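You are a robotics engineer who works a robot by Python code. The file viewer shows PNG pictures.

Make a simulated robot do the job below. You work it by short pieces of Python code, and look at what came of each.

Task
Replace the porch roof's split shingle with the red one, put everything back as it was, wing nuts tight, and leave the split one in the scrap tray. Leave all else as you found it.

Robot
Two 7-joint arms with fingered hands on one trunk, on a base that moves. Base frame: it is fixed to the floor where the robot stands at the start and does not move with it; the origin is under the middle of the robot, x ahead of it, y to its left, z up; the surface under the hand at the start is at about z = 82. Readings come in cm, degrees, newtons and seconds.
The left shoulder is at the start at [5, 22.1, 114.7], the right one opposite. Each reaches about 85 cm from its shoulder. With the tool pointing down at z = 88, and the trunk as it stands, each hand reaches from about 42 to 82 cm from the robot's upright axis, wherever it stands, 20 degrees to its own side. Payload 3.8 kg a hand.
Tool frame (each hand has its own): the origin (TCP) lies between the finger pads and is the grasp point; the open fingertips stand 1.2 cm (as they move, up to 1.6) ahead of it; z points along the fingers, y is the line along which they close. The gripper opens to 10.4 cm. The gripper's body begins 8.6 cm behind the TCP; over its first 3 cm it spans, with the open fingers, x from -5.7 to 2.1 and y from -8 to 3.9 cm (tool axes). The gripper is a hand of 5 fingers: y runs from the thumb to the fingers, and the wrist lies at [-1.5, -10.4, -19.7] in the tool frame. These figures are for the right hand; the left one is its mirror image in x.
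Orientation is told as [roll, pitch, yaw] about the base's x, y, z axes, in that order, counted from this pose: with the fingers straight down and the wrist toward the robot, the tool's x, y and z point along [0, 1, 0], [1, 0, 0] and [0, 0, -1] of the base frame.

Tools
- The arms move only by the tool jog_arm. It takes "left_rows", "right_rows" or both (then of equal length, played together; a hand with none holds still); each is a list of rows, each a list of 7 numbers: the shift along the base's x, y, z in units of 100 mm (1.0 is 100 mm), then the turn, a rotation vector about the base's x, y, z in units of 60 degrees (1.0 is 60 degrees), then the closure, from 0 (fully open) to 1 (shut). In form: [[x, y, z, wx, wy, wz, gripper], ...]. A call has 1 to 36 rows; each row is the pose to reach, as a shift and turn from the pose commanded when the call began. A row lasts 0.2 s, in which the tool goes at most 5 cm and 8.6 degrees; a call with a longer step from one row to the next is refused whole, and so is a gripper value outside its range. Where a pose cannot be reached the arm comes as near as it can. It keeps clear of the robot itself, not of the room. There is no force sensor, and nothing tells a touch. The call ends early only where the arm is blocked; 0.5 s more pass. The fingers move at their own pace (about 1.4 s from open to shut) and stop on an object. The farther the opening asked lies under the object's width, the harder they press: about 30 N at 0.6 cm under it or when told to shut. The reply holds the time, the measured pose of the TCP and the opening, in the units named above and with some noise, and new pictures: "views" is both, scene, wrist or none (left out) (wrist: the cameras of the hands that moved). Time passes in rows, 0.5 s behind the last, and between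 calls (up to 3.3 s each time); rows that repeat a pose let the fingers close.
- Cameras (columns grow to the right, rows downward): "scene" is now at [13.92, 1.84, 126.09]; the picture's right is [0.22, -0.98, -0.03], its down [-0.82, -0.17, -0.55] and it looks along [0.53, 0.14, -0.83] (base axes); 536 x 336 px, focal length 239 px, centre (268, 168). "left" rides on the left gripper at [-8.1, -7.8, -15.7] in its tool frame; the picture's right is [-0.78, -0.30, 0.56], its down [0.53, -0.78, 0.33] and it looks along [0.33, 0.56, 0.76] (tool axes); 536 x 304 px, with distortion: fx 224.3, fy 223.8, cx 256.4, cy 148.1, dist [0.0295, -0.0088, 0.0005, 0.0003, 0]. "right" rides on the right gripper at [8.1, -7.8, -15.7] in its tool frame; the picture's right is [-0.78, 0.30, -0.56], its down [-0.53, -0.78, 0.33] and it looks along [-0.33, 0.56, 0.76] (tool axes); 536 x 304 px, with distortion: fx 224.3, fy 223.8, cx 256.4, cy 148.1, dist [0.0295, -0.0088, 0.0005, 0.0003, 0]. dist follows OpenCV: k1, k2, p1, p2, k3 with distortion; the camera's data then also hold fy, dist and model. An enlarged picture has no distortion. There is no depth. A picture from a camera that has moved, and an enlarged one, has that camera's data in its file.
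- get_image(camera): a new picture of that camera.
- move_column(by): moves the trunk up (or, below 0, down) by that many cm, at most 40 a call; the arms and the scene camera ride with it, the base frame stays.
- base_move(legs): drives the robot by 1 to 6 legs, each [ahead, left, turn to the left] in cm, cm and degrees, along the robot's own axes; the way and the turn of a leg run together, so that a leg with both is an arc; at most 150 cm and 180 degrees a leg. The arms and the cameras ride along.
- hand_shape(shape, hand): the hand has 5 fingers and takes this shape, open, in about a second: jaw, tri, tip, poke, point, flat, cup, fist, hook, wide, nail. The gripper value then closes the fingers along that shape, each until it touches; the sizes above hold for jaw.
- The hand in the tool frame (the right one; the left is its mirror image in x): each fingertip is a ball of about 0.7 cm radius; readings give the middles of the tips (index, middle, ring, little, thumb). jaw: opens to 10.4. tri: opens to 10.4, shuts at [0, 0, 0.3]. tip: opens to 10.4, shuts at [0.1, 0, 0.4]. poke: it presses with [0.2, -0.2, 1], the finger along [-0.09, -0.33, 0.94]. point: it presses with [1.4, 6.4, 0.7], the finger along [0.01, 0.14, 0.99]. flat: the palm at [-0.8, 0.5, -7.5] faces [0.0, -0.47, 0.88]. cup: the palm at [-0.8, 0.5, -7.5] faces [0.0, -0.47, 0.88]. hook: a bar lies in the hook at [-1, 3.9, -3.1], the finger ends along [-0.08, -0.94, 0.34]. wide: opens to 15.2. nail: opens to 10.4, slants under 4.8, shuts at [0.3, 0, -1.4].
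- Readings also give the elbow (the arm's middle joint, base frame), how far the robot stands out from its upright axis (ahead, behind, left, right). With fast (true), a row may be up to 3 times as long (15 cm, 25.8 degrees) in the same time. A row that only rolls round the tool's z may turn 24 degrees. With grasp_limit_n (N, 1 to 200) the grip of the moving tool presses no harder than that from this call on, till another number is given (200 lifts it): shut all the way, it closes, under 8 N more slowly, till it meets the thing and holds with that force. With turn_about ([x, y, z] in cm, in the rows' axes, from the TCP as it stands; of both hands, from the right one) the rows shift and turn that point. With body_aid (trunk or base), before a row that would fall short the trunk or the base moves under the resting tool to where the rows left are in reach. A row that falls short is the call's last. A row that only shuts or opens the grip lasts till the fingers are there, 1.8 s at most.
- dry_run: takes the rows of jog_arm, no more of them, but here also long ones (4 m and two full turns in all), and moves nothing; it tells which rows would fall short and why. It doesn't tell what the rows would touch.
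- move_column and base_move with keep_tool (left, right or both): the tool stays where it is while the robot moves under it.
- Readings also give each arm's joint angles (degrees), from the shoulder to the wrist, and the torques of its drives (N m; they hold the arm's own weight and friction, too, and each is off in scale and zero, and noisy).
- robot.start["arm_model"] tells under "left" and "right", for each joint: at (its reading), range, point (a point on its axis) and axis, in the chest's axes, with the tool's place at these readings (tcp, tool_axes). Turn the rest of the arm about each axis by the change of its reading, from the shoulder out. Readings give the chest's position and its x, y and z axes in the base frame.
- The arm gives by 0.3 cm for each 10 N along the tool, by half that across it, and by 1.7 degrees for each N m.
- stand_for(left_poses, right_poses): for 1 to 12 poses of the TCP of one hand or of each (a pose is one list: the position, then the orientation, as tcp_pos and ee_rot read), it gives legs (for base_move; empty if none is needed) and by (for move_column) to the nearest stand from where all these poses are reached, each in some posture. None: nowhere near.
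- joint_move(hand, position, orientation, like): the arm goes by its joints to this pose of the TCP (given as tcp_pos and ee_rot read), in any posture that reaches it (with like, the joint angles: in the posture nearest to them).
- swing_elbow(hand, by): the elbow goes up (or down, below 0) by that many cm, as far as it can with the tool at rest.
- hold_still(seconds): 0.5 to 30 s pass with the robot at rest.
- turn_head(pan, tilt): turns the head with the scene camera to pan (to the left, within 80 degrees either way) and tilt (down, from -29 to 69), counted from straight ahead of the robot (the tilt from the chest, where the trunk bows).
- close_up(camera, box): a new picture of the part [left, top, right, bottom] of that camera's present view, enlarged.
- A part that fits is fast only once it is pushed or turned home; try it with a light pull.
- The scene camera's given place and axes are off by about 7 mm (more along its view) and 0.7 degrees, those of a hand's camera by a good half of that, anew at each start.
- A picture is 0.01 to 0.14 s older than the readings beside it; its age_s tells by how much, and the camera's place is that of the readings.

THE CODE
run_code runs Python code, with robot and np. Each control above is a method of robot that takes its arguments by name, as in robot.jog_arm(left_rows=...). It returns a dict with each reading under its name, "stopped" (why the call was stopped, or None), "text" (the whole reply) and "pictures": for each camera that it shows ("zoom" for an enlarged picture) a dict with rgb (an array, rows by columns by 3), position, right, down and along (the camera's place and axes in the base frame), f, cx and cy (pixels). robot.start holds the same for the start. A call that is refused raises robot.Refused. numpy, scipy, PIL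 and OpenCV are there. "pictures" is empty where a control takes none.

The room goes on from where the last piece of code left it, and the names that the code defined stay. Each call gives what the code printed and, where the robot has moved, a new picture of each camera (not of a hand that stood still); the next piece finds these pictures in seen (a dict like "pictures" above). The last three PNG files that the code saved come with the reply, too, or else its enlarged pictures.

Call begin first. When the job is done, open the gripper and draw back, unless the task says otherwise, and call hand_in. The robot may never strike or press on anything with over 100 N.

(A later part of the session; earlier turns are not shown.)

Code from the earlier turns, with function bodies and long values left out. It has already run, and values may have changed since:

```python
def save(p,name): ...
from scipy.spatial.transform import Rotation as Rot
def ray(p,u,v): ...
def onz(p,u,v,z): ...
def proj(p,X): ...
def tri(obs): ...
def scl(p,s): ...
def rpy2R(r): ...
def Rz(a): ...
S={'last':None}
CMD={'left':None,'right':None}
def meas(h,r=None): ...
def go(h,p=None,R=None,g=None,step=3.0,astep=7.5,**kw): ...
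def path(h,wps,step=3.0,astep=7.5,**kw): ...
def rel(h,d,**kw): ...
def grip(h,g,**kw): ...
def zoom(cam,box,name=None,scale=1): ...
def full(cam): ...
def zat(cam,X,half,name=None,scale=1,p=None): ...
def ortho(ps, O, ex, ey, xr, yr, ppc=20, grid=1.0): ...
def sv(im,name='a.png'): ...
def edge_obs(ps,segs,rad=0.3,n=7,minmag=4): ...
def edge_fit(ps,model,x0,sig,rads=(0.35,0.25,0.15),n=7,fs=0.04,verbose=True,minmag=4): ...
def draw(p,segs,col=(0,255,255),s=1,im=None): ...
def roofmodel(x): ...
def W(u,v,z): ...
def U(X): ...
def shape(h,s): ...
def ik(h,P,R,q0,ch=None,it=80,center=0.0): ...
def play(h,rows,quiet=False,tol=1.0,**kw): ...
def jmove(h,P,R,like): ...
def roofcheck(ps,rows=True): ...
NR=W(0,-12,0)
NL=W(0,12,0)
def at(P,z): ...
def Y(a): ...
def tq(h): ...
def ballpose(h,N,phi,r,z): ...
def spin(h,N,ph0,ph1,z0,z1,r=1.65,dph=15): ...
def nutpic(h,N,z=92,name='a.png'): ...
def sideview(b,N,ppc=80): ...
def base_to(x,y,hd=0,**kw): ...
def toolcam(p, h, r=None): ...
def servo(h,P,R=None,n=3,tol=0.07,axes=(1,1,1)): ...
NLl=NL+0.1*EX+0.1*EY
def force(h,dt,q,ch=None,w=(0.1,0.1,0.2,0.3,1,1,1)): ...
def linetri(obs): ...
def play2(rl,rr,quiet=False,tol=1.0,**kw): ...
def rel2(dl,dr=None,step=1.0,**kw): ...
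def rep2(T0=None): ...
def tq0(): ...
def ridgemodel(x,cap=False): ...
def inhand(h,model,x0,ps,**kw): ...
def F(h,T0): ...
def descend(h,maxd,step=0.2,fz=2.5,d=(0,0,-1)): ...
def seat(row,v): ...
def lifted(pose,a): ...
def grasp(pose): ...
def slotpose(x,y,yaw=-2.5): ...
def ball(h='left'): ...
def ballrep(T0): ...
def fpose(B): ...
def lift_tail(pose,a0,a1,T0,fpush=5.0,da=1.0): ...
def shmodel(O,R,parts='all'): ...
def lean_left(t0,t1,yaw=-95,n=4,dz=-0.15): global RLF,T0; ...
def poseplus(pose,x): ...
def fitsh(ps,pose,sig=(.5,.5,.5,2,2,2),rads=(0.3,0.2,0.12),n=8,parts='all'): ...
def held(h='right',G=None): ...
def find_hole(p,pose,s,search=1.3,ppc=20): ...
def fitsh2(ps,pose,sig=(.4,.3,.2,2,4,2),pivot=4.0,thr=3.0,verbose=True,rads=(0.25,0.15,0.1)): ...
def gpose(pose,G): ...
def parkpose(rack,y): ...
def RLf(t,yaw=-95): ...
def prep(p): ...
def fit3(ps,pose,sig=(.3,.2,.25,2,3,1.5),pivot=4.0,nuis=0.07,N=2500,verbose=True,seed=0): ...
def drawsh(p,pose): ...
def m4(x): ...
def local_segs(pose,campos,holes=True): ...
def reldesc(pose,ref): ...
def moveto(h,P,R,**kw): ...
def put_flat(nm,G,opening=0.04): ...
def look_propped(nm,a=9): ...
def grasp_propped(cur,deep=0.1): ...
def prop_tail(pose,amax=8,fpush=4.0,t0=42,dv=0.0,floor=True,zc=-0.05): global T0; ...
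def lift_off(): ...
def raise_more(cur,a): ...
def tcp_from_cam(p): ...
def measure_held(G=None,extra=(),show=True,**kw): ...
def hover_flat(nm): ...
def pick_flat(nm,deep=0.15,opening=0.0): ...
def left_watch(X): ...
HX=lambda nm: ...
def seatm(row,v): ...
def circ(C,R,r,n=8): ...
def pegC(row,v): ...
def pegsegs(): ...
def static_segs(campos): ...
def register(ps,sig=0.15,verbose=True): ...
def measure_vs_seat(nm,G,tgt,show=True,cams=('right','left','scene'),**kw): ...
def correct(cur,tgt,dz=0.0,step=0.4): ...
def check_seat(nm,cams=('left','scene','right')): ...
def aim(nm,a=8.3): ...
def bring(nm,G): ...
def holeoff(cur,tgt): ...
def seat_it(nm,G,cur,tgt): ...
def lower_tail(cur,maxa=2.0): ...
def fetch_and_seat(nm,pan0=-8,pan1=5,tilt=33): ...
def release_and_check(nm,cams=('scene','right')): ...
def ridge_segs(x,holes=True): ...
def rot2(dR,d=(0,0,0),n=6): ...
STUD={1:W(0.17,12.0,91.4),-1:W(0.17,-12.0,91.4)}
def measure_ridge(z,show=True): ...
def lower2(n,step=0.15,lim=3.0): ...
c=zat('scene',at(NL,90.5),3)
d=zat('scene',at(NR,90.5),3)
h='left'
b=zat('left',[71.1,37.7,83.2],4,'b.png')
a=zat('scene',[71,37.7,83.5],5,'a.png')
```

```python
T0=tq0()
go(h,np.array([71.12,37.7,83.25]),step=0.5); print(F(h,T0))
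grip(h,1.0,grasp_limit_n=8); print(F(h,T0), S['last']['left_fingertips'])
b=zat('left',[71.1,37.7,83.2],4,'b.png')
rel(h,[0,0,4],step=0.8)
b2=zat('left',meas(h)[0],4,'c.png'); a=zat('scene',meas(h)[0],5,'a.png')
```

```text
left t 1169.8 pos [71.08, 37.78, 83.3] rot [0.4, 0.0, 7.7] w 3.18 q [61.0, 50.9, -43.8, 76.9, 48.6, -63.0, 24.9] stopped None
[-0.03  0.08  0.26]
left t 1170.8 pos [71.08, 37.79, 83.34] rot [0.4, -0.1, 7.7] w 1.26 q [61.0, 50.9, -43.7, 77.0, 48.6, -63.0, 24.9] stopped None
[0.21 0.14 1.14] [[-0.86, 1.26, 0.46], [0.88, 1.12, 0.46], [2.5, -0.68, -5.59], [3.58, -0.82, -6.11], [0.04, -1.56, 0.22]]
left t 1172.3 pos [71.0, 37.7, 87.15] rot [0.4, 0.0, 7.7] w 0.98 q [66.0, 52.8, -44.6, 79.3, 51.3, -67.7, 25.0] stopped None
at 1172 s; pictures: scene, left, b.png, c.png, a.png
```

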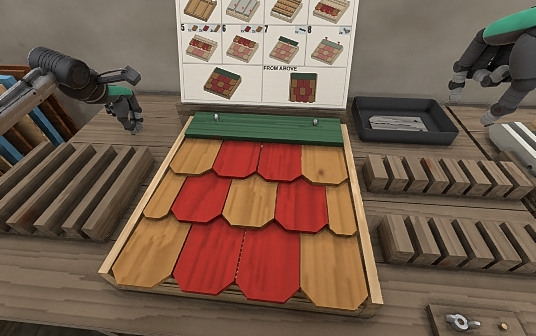

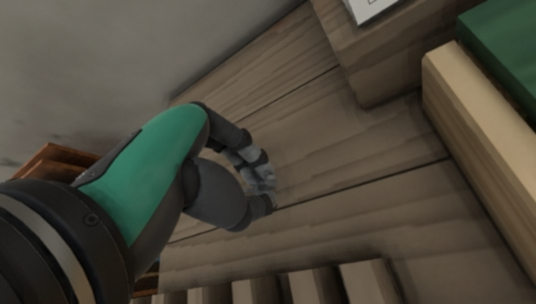

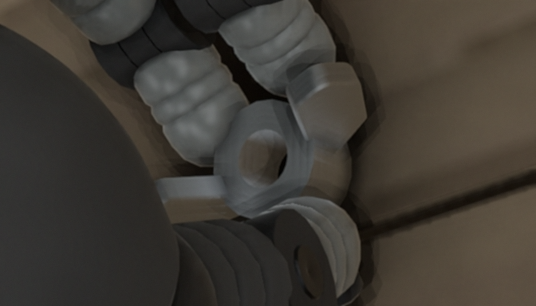

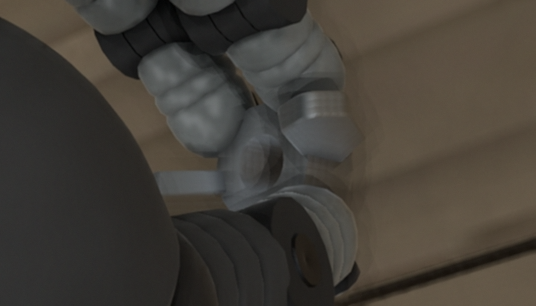

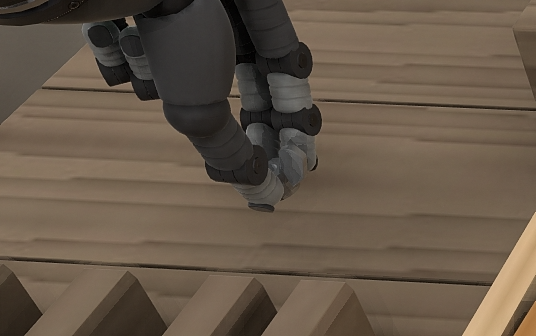

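```python
rel(h,[0,0,-3.0],step=0.8); print(S['last']['left_fingertips'])
b2=zat('left',meas(h)[0],2,'c.png',scale=2); a=zat('scene',meas(h)[0],3,'a.png',scale=2)
```

```text
left t 1173.6 pos [71.08, 37.57, 84.27] rot [0.4, 0.0, 7.7] w 1.02 q [63.3, 52.2, -45.1, 78.3, 50.0, -64.3, 25.5] stopped None
[[-0.86, 0.81, 0.28], [0.89, 0.96, 0.44], [2.52, -0.37, -6.48], [3.63, -0.6, -6.95], [0.04, -1.53, 0.27]]
at 1174 s; pictures: scene, left, c.png, a.png
```

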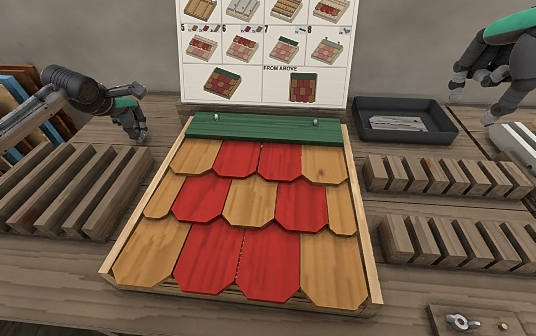

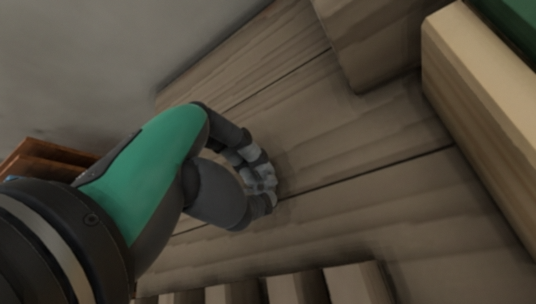

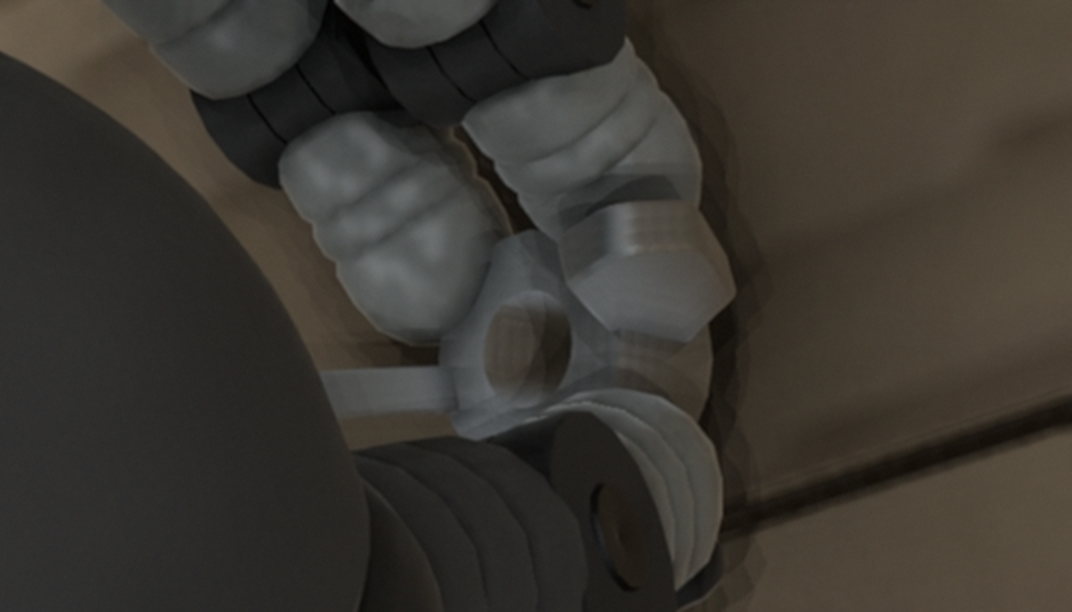

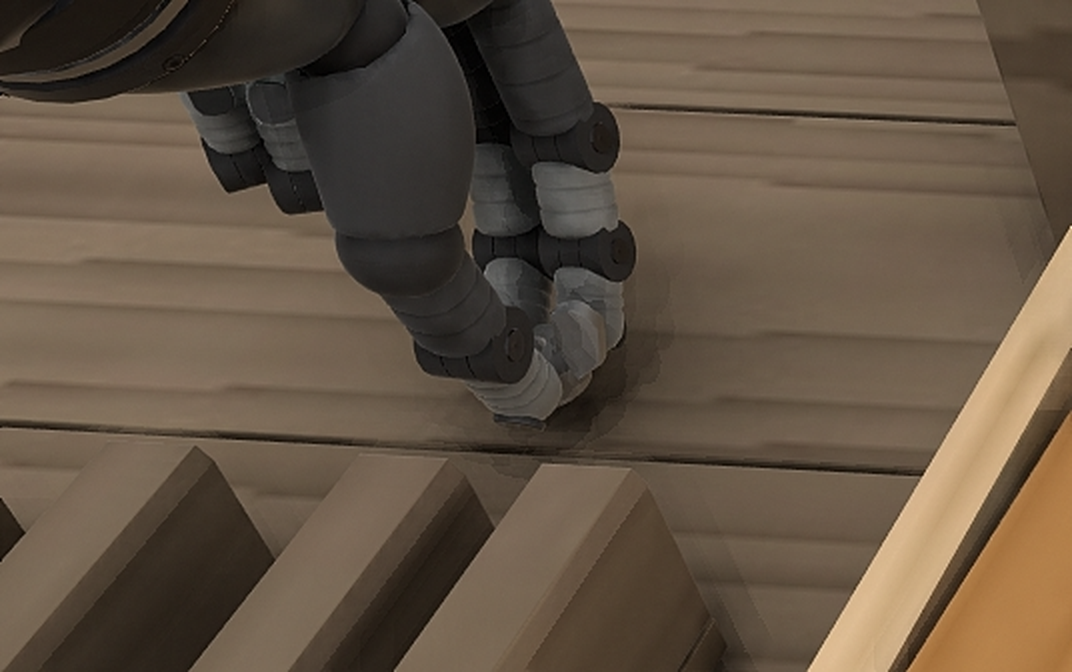

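```python
save(scl(b,2),'b.png')
e=zat('scene',[31.1,-25.85,84],2,'a.png',scale=2)
print(b['f'],b2['f'],a['f'])
```

```text
1338.0 2676.0 2866.8
at 1174 s; pictures: b.png, a.png
```

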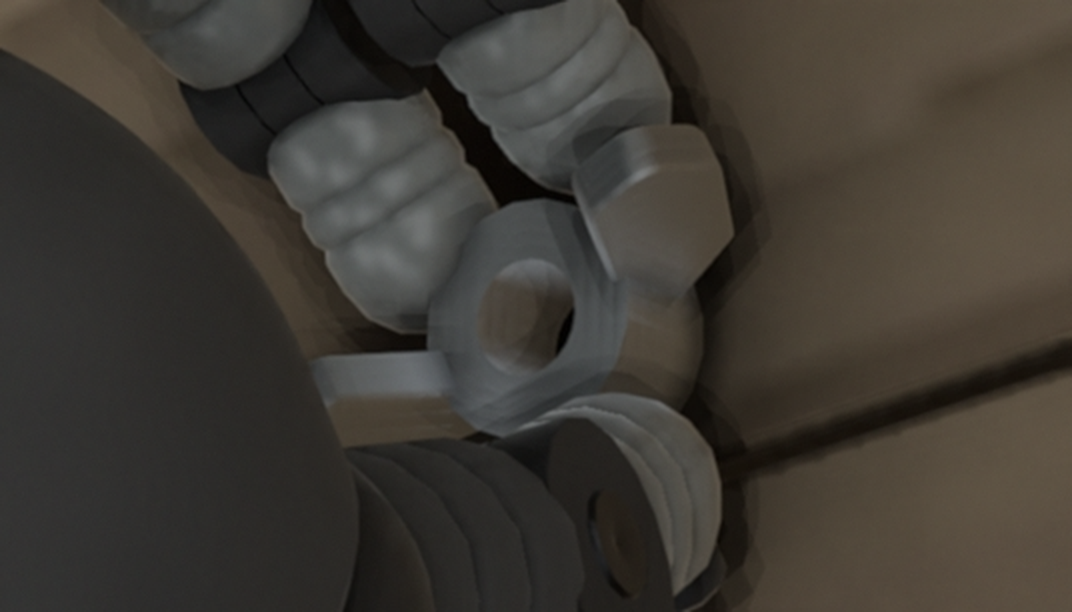

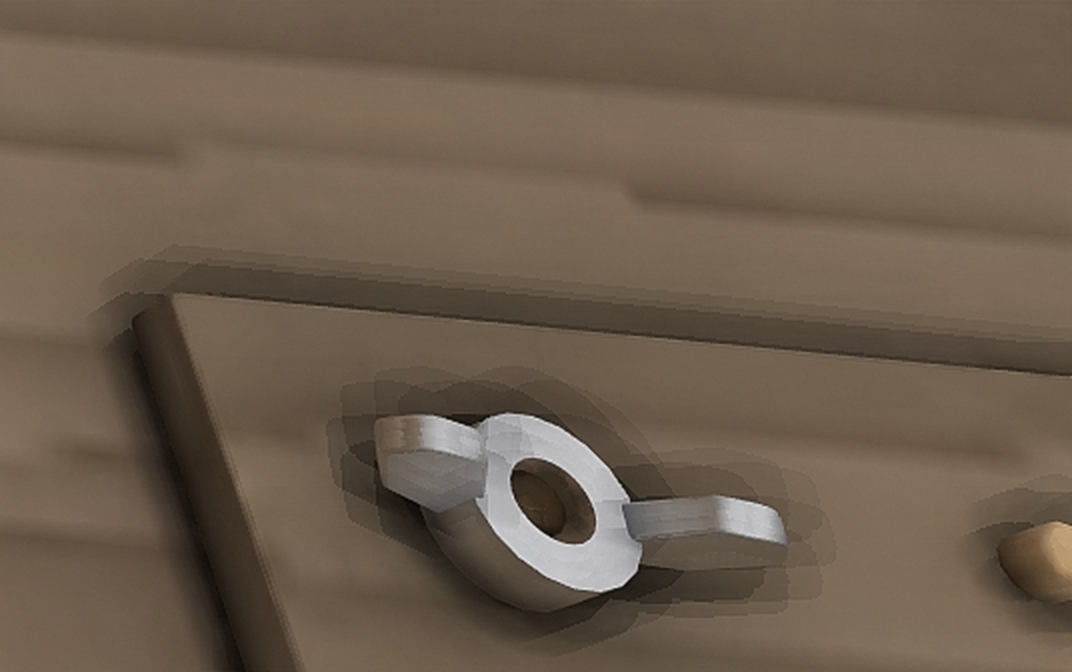

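```python
from scipy.optimize import least_squares
B=scl(b,2)
C0=onz(B,526,316,83.2); Rn=Rz(7.6)
def onplane(p,u,v,P0,n):
    o,d=ray(p,u,v); return o+d*np.dot(P0-o,n)/np.dot(d,n)
nx=Rn[:,0]
ptsb=[(614,278),(590,205),(650,168),(722,165),(735,232),(690,288),(447,397)]
M=[(onplane(B,u,v,C0-0.2*nx,nx)-C0)@Rn for u,v in ptsb]
M.append((onplane(B,442,351,C0+0.2*nx,nx)-C0)@Rn); M.append(np.zeros(3))
M=np.array(M); print(M)
ptsc=np.array([(607,333),(572,283),(608,255),(697,245),(735,292),(688,342),(455,410),(447,365),(527,345)],float)
P,R=meas(h)
def res(x):
    X=(Rot.from_rotvec(x[3:]).as_matrix()@Rn@M.T).T+x[:3]
    return np.r_[(proj(b2,X)-ptsc).ravel(),(x[2]-(P[2]-0.05))*20]
r=least_squares(res,np.r_[P,0,0,0]); print(r.x[:3],(r.x[:3]-P)@R,np.degrees(r.x[3:])@Rn,r.fun.round(0))
```

```text
[[-0.2  -0.87  0.18]
 [-0.2  -1.41  1.32]
 [-0.2  -1.93  1.31]
 [-0.2  -2.22  0.81]
 [-0.2  -1.74 -0.18]
 [-0.2  -1.07 -0.6 ]
 [-0.2   0.89 -0.07]
 [ 0.2   0.86 -0.16]
 [ 0.    0.    0.  ]]
[70.87 37.81 84.11] [ 0.27 -0.17  0.16] [-7.73 -1.1  -9.65] [ -2.  -3. -12.  -2.  10.  -1.   2.   4.  -5.   3.   5.  -7.  -5.   4.   5.  -1.  -0.   3.  -2.]
at 1174 s; pictures: none, as the robot has not moved
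```

```python
descend(h,1.0,step=0.2,fz=2.5)
grip(h,0.7)
rel(h,[0,0,1.4],step=0.7)
b=zat('left',[71.0,37.7,83.2],2,'b.png',scale=2); a=zat('scene',[71,37.7,83.5],3,'a.png',scale=2)
```

```text
descend [(84.05, 0.7), (83.87, 1.2), (83.77, 0.5), (83.54, 0.3), (83.38, 1.9)]
left t 1178.6 pos [71.17, 37.66, 83.42] rot [0.4, -0.1, 7.7] w 3.09 q [62.5, 51.9, -45.2, 77.7, 49.6, -63.1, 25.5] stopped None
left t 1179.4 pos [70.97, 37.69, 84.77] rot [0.4, -0.1, 7.7] w 3.09 q [63.4, 52.3, -44.7, 78.5, 50.1, -64.8, 25.4] stopped None
at 1179 s; pictures: scene, left, b.png, a.png
```

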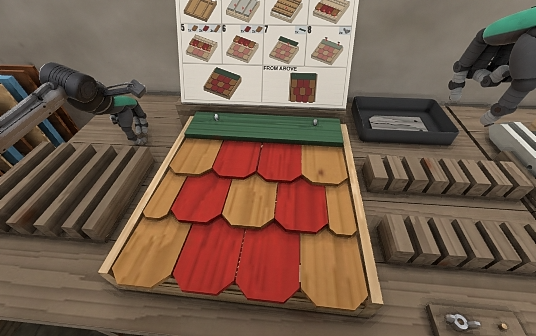

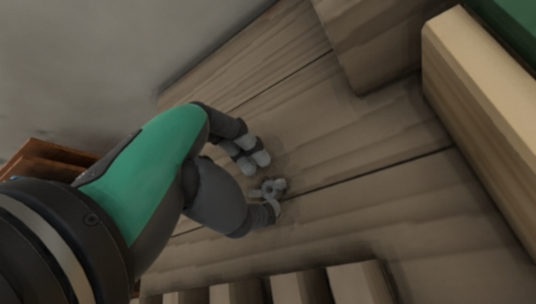

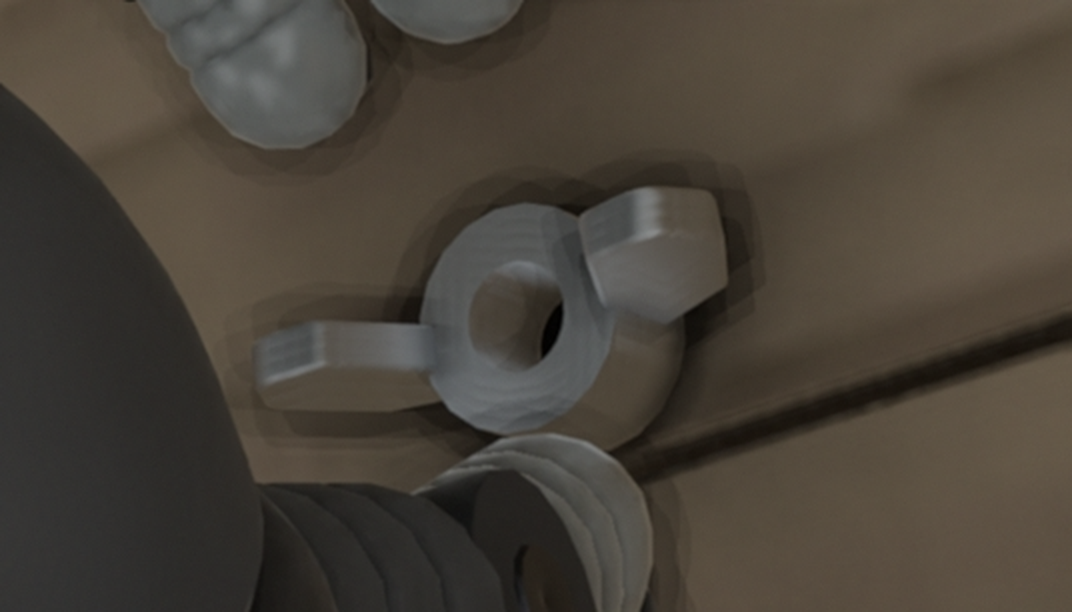

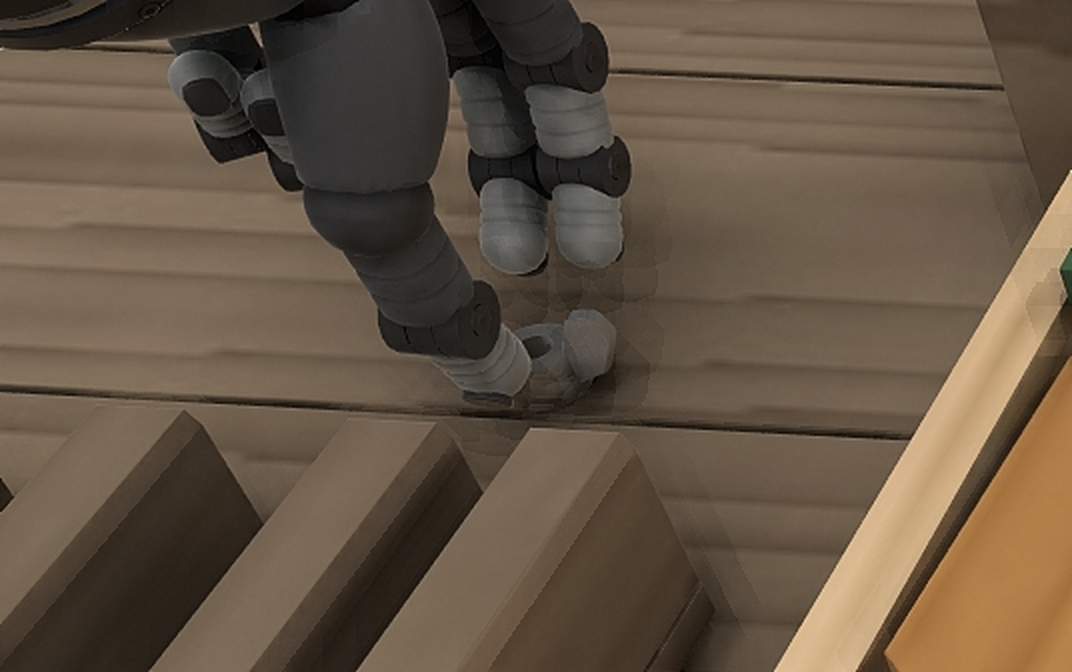

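```python
C0=onz(b,516,316,83.2); print(C0, onz(a,535,348,83.2),(C0-meas(h)[0])@meas(h)[1])
for z in (84.1,84.2,84.3,84.4):
    A1=onz(b,590,262,z);A2=onz(b,318,366,z);A3=onz(b,645,237,z);A4=onz(b,266,385,z)
    d=A2-A1; print(z,((A1+A2)/2-C0),((A3+A4)/2-C0),np.linalg.norm(d),np.linalg.norm(A4-A3),np.degrees(np.arctan2(-d[0],d[1])))
```

```text
[70.98 37.88 83.2 ] [70.84 37.71 83.2 ] [0.17 0.03 1.57]
84.1 [-0.15  0.07  0.9 ] [-0.14  0.08  0.9 ] 2.4818438671055865 3.4641630943650603 -1.8604216076988112
84.2 [-0.2   0.01  1.  ] [-0.18  0.02  1.  ] 2.467204120094406 3.4437289034882266 -1.8604216076991744
84.3 [-0.24 -0.04  1.1 ] [-0.22 -0.03  1.1 ] 2.4525643730832325 3.4232947126113857 -1.860421607699205
84.4 [-0.28 -0.1   1.2 ] [-0.26 -0.09  1.2 ] 2.437924626072066 3.4028605217345445 -1.8604216076988966
at 1179 s; pictures: none, as the robot has not moved
```

```python
Rn=Rz(-1.9); nx=Rn[:,0]
near=[(606,303),(590,262),(645,237),(723,232),(727,285),(670,323),(428,370),(318,366),(266,385)]
MN=[(onplane(b,u,v,C0-0.2*nx,nx)-C0)@Rn for u,v in near]; MN=np.array(MN); print(MN)
RG=rpy2R((0,-4,-1.9))
P0=CMD[h][0]+np.array([0.0,0.17,0])
go(h,at(P0,84.7),RG,0.74)
go(h,at(P0,83.5),step=0.6)
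descend(h,0.6,step=0.1,fz=2.5)
b1=zat('left',meas(h)[0],2,'a.png',scale=2)
grip(h,1.0,grasp_limit_n=5); print(S['last']['left_fingertips'])
S['last']=robot.hold_still(seconds=1.5); print(S['last']['left_fingertips'])
b2=zat('left',meas(h)[0],2,'b.png',scale=2)
```

```text
[[-0.2  -0.85  0.11]
 [-0.2  -1.24  1.01]
 [-0.2  -1.74  1.09]
 [-0.2  -2.15  0.64]
 [-0.2  -1.61 -0.43]
 [-0.2  -0.91 -0.79]
 [-0.2   0.81  0.1 ]
 [-0.2   1.23  1.01]
 [-0.2   1.72  1.03]]
left t 1180.2 pos [70.99, 37.91, 84.75] rot [0.2, -4.0, -1.8] w 2.76 q [60.4, 55.2, -42.9, 79.7, 56.7, -57.4, 14.1] stopped None
left t 1181.0 pos [71.03, 37.82, 83.54] rot [0.2, -4.0, -1.7] w 2.76 q [59.3, 54.9, -43.1, 79.2, 56.2, -56.0, 14.2] stopped None
descend [(83.57, 1.7), (83.27, 1.3), (83.24, 2.6)]
left t 1183.7 pos [71.05, 37.88, 83.25] rot [0.2, -4.0, -1.7] w 0.8 q [59.3, 54.7, -43.1, 78.8, 56.2, -55.9, 14.0] stopped None
[[-0.94, 1.11, 0.43], [0.73, 0.99, 0.37], [2.49, -0.77, -5.93], [3.59, -0.8, -6.64], [0.01, -1.5, 0.34]]
[[-0.94, 1.11, 0.43], [0.73, 0.99, 0.37], [2.5, -0.6, -6.37], [3.7, -0.55, -6.88], [0.0, -1.51, 0.26]]
at 1185 s; pictures: scene, left, a.png, b.png
```

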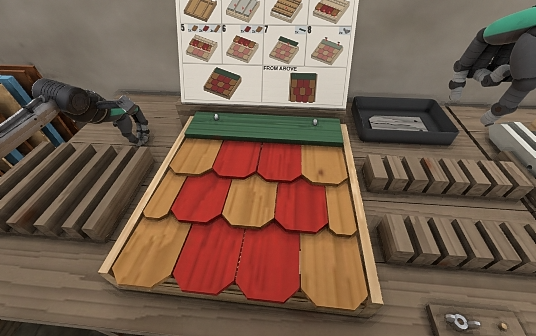

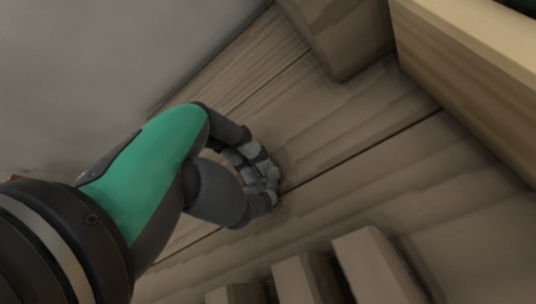

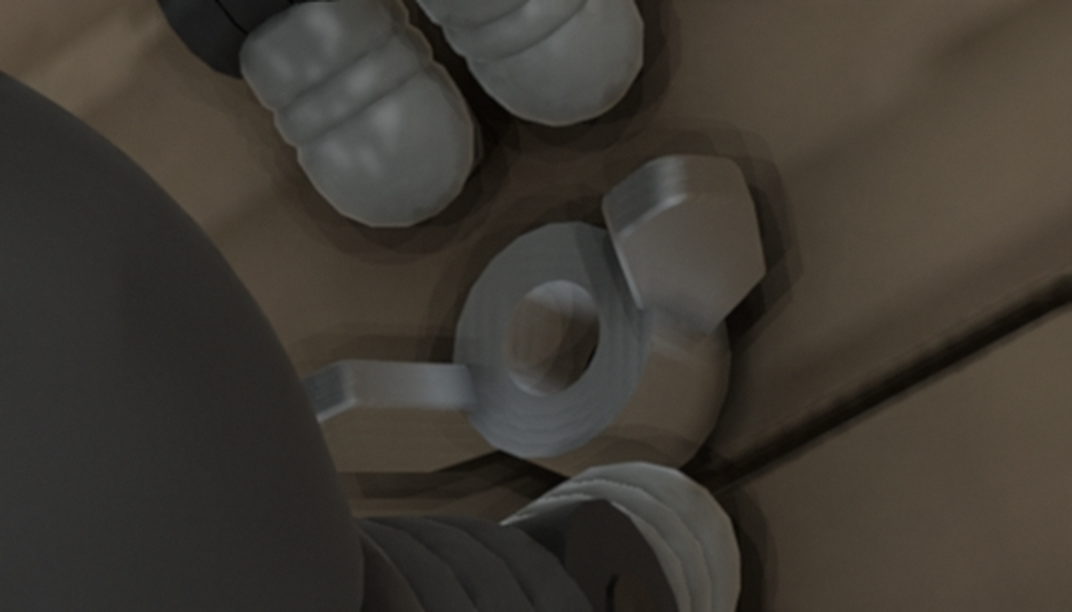

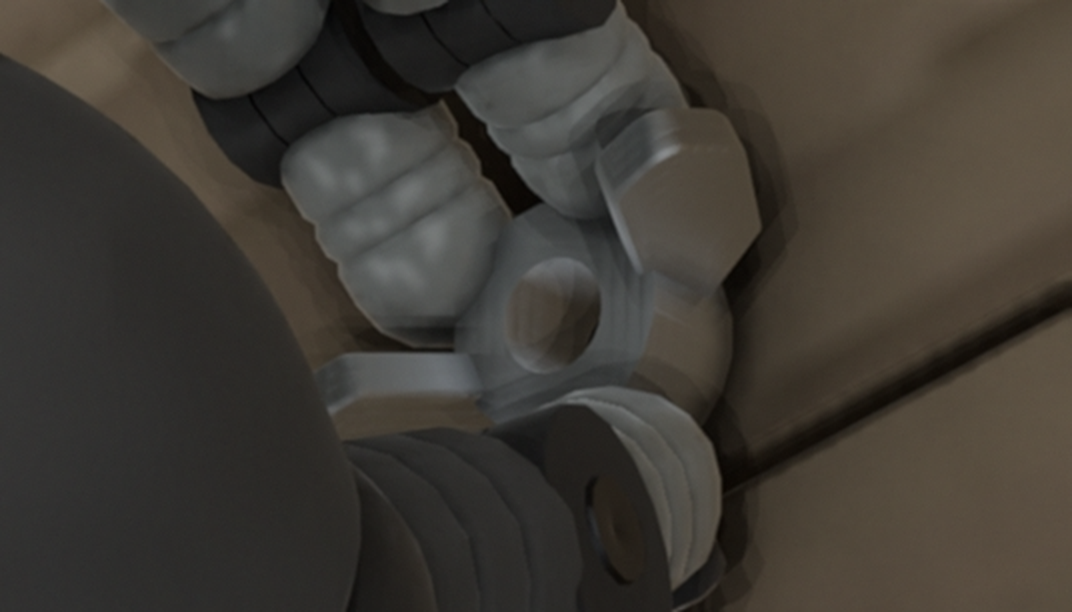

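```python
rel(h,[0,0,2],step=0.5); S['last']=robot.hold_still(seconds=1.0); print(S['last']['left_fingertips'])
b3=zat('left',meas(h)[0],2,'b.png',scale=2)
```

```text
left t 1186.3 pos [71.01, 37.81, 85.37] rot [0.2, -4.0, -1.7] w 0.93 q [60.5, 55.3, -42.4, 80.2, 56.7, -58.2, 14.2] stopped None
[[-0.94, 1.11, 0.43], [0.73, 0.99, 0.37], [2.5, -0.6, -6.37], [3.7, -0.55, -6.88], [0.0, -1.51, 0.26]]
at 1187 s; pictures: scene, left, b.png
```

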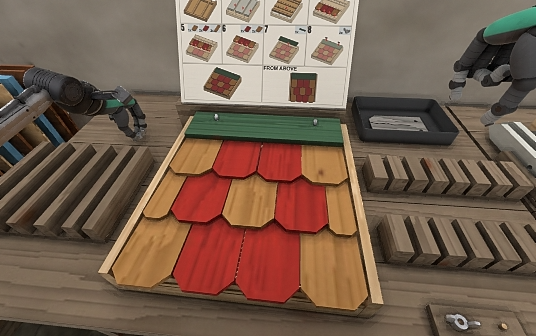

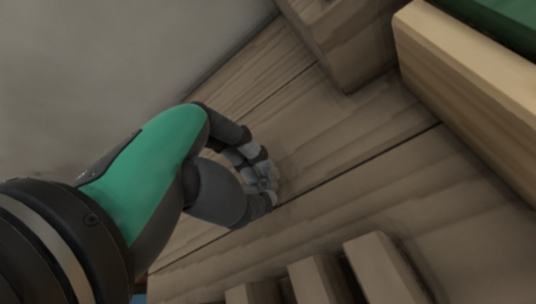

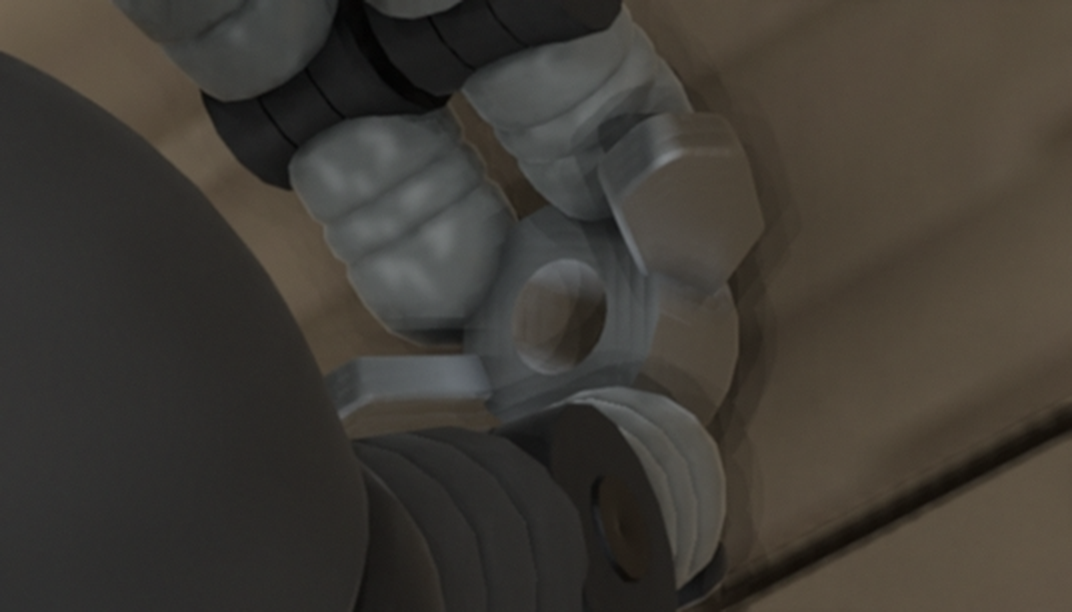

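```python
def nutpnp(p,h,pts,Mdl,zt):
    q=toolcam(p,h); pts=np.array(pts,float)
    Rt=RG.T@Rz(-1.9)   # nominal: upright, wings along tool x
    def res(x):
        X=(Rt@Rot.from_rotvec(x[3:]).as_matrix()@Mdl.T).T+x[:3]
        return np.r_[(proj(q,X)-pts).ravel(),(x[2]-zt)*200]
    r=least_squares(res,np.zeros(6)); print(r.x[:3],np.degrees(r.x[3:]),r.fun.round(0)); return r.x
Md=np.vstack([MN[[0,4,5,6,7]],np.zeros(3)])
x1=nutpnp(b3,h,[(646,275),(763,232),(722,285),(492,398),(365,398),(560,316)],Md,0.05)
HT=onz(toolcam(b3,h),560,316,0.05); print(HT)
P=CMD[h][0]
path(h,[(at(P,97),None,None),(at(STUD[1],97),None,None),(at(STUD[1],95),None,None)],step=1.5)
b=zat('left',at(STUD[1],92.5),3,'b.png',scale=2); a=zat('scene',at(STUD[1],92.5),3,'a.png',scale=2)
```

```text
[-0.16 -0.14  0.05] [-9.27 -2.37  0.84] [-4. -1.  3. -3.  5.  5. -5. -6. -3.  7.  3. -2.  1.]
[-0.13 -0.15  0.05]
left t 1192.6 pos [70.96, 15.65, 94.93] rot [0.2, -4.0, -1.7] w 0.93 q [76.3, 34.9, -50.9, 90.1, 41.8, -81.5, 38.6] stopped None
at 1193 s; pictures: scene, left, b.png, a.png
```

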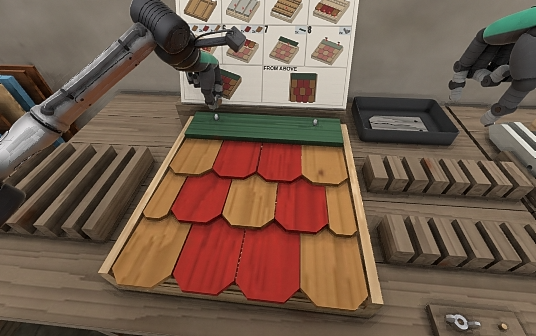

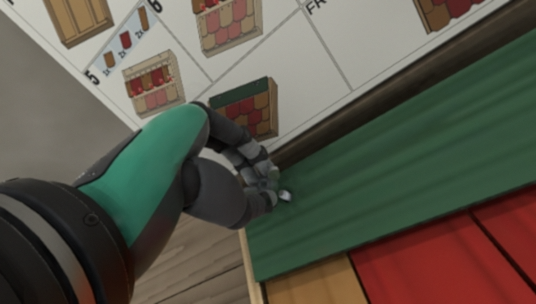

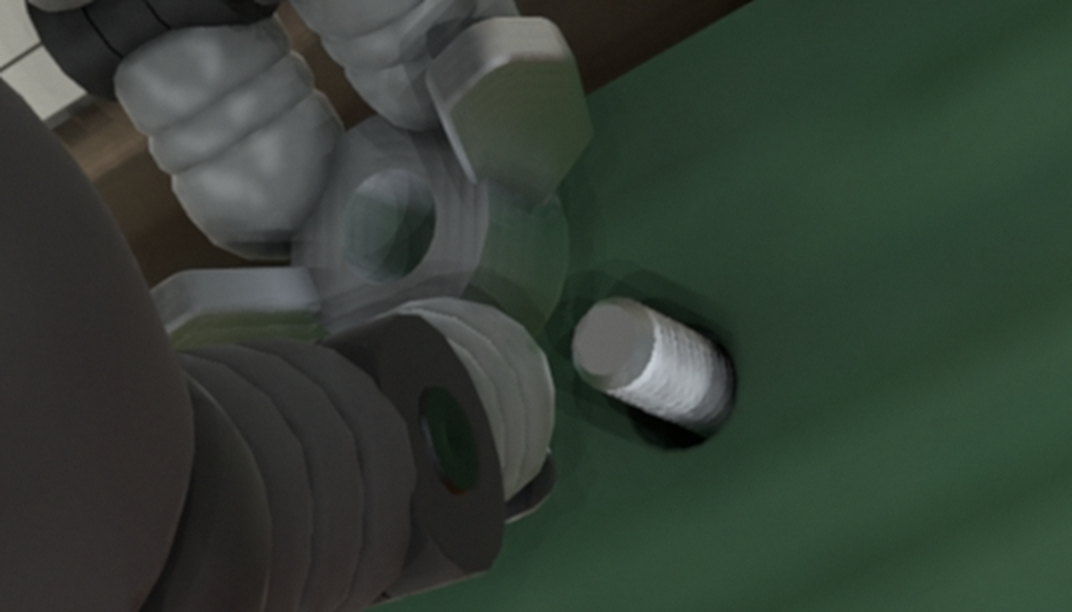

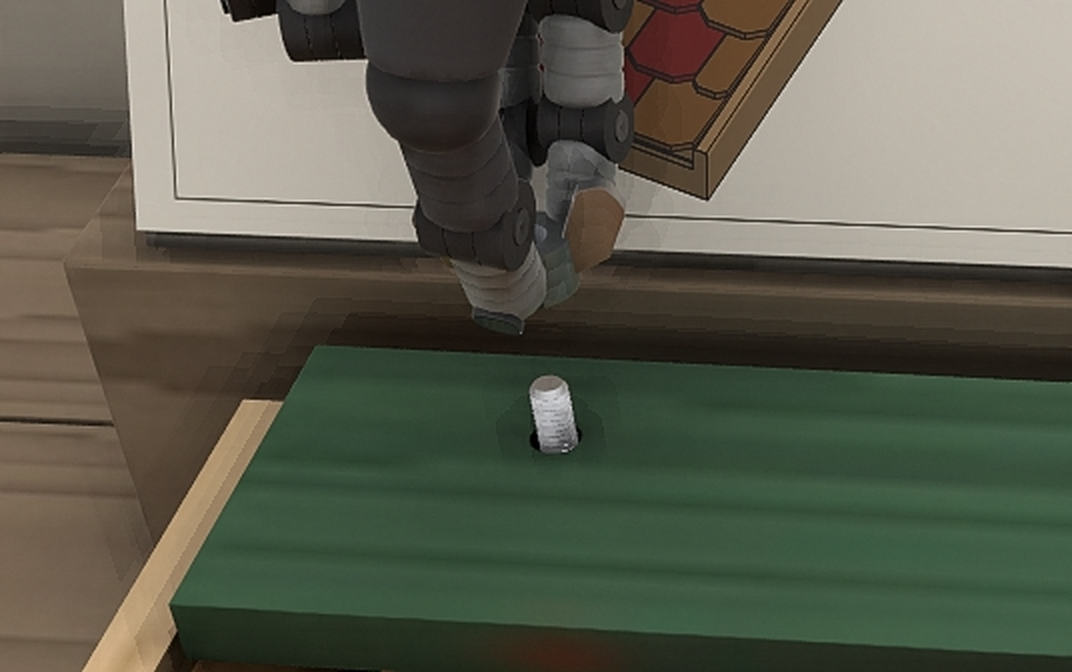

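```python
def nutw(p,pts,Mdl,z,yaw=-1.9):
    pts=np.array(pts,float); c=onz(p,*pts[-1],z)
    def res(x):
        X=(Rz(yaw)@Rot.from_rotvec(x[3:]).as_matrix()@Mdl.T).T+x[:3]
        return np.r_[(proj(p,X)-pts).ravel(),(x[2]-z)*200]
    r=least_squares(res,np.r_[c,0,0,0]); print(r.x[:3],np.degrees(r.x[3:]),r.fun.round(0)); return r.x
nutw(b1,[(640,305),(765,272),(715,330),(472,408),(352,403),(552,338)],Md,83.2)
nutw(b2,[(641,272),(762,230),(717,285),(482,396),(358,396),(553,315)],Md,83.2)
Md2=np.vstack([MN[[0,2,3,4,6,7]],np.zeros(3)])
nutw(b1,[(640,305),(675,203),(748,200),(765,272),(472,408),(352,403),(552,338)],Md2,83.2)
nutw(b2,[(641,272),(668,155),(745,152),(762,230),(482,396),(358,396),(553,315)],Md2,83.2)
zc=CMD[h][0][2]
Hb=onz(b,390,226,meas(h)[0][2]-0.05); Sb=onz(b,607,340,91.42); print(Hb,Sb,Sb-Hb, onz(a,548,384,91.42))
```

```text
[70.79 37.85 83.2 ] [-3.6   0.51 -1.59] [ 0. -2.  1.  0.  3. -0. -2. -1. -4.  3.  2. -1. -1.]
[70.98 37.78 83.2 ] [-5.74 -2.45  2.45] [-1. -1.  1. -2.  2.  5. -4. -5. -2.  6.  3. -2. -0.]
[70.79 37.86 83.2 ] [-1.1  -0.62 -0.88] [ 3. -2. -5.  3.  4. -4.  3.  1. -4. -1. -4.  2.  1. -1. -1.]
[70.96 37.79 83.2 ] [-1.49 -0.66  4.71] [ 3. -2. -2.  5.  1. -6.  4.  1. -7. -1. -2.  2.  3.  1. -1.]
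[70.96 15.59 94.88] [71.02 15.73 91.42] [ 0.06  0.14 -3.46] [71.   15.72 91.42]
at 1193 s; pictures: none, as the robot has not moved
```

```python
rel(h,[0.06,0.14,-1.9],step=0.6)
b=zat('left',at(STUD[1],92),3,'b.png',scale=2); a=zat('scene',at(STUD[1],92),3,'a.png',scale=2)
```

```text
left t 1193.7 pos [71.1, 15.91, 93.17] rot [0.2, -4.0, -1.7] w 0.93 q [74.3, 35.3, -51.3, 90.2, 40.8, -79.5, 38.8] stopped None
at 1194 s; pictures: scene, left, b.png, a.png
```

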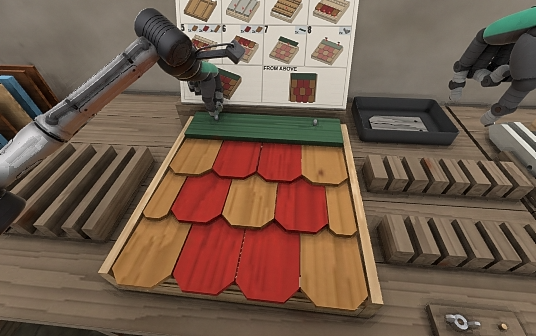

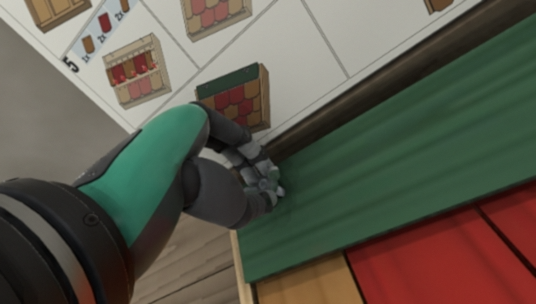

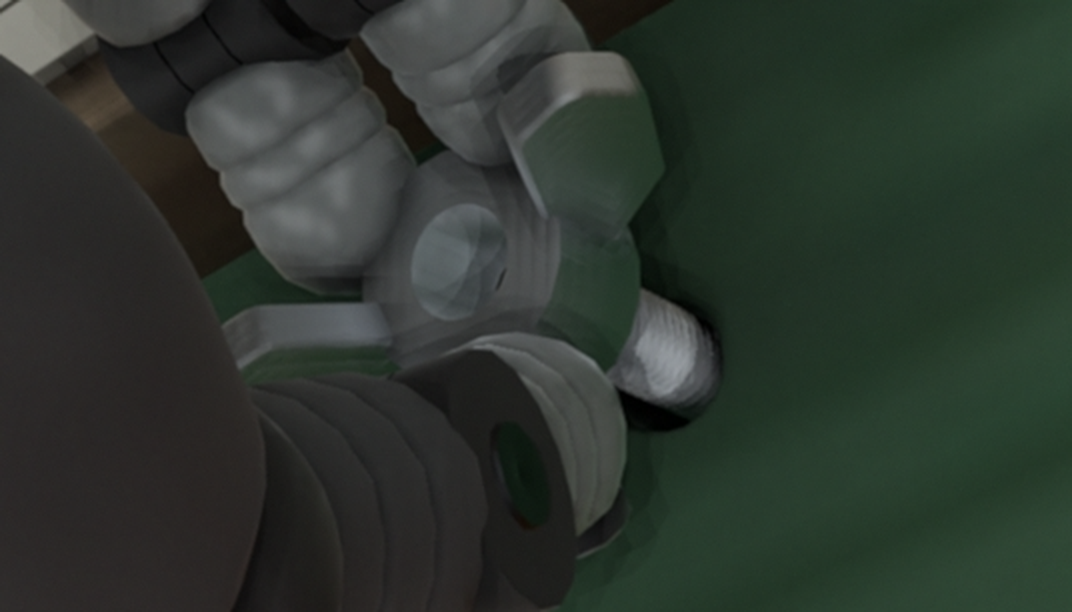

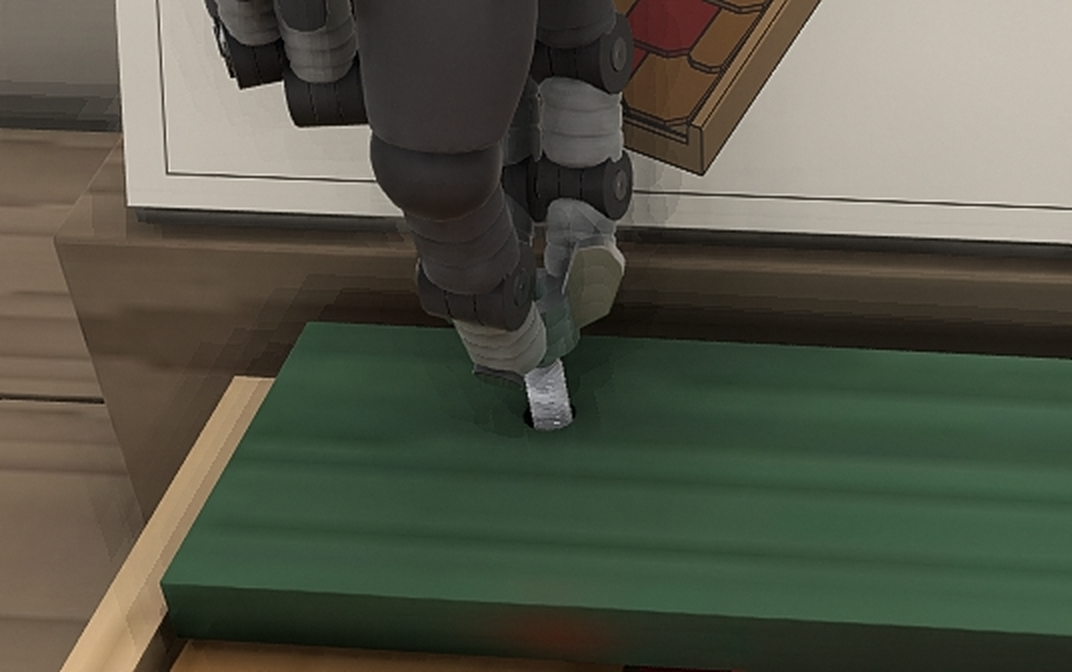

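```python
import cv2
def circ(im,p,C,r,col):
    t=np.linspace(0,2*np.pi,60); X=np.array(C)+r*np.c_[np.cos(t),np.sin(t),0*t]
    uv=proj(p,X)
    for q in uv: cv2.circle(im,(int(round(q[0])),int(round(q[1]))),1,col,-1)
def ovl(p,Sx,zt):
    im=p['rgb'].copy()
    circ(im,p,at(Sx,90.15),0.4,(255,0,0)); circ(im,p,at(Sx,91.3),0.4,(255,0,0))
    circ(im,p,at(Sx,zt),0.4,(255,255,0)); circ(im,p,at(Sx,zt),0.9,(255,255,0)); circ(im,p,at(Sx,zt-1.2),0.9,(0,255,255))
    return im
zt=CMD[h][0][2]-0.05; print(zt)
sv(ovl(a,[71.0,15.72],zt)[170:520,400:720].repeat(2,0).repeat(2,1),'a.png')
Sb=onz(b,672,368,90.15); print(Sb, onz(b,459,261,zt))
sv(ovl(b,Sb,zt),'b.png')
```

```text
93.05
[70.96 15.67 90.15] [71.1  15.75 93.05]
at 1194 s; pictures: a.png, b.png
```

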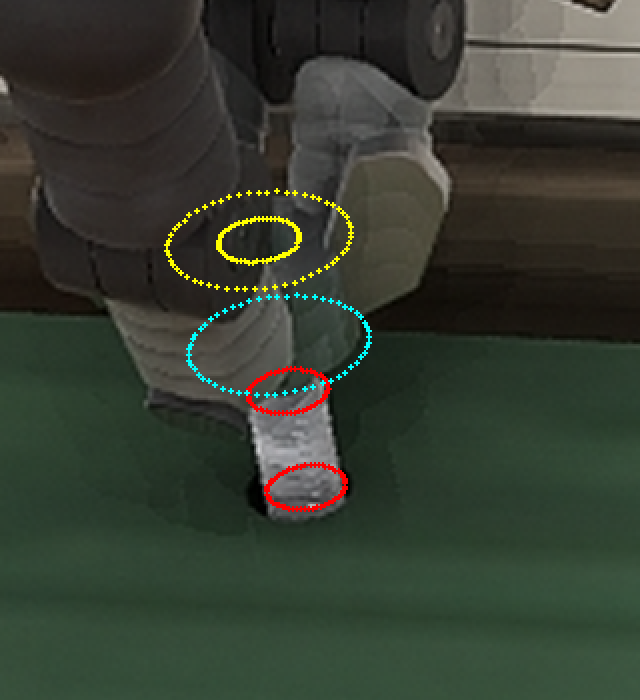

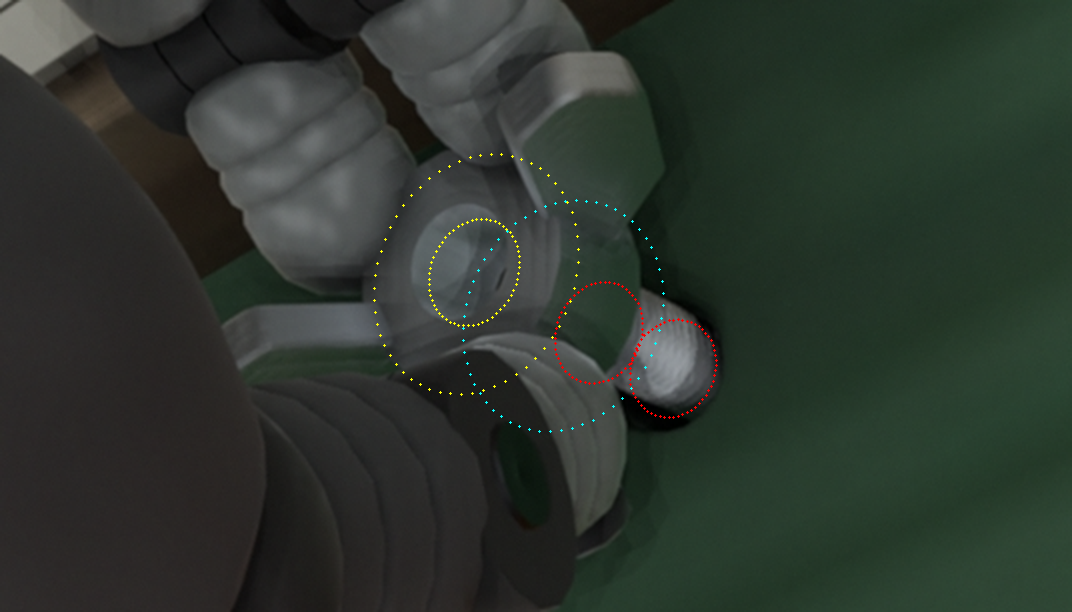

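```python
rel(h,[-0.08,-0.05,-0.2])
descend(h,0.6,step=0.15,fz=3.5)
b=zat('left',at(STUD[1],92),3,'b.png',scale=2); a=zat('scene',at(STUD[1],92),3,'a.png',scale=2); print(CMD[h][0],S['last']['left_fingertips'])
```

```text
left t 1194.3 pos [70.91, 15.9, 92.89] rot [0.3, -4.0, -1.7] w 0.93 q [74.9, 35.9, -52.5, 90.5, 41.3, -79.0, 39.7] stopped None
descend [(92.91, -0.3), (92.61, 0.2), (92.45, -0.2), (92.38, -0.6)]
[71.04 15.86 92.3 ] [[-0.94, 1.11, 0.43], [0.73, 0.99, 0.37], [2.5, -0.6, -6.37], [3.7, -0.55, -6.88], [0.0, -1.51, 0.26]]
at 1197 s; pictures: scene, left, b.png, a.png
```

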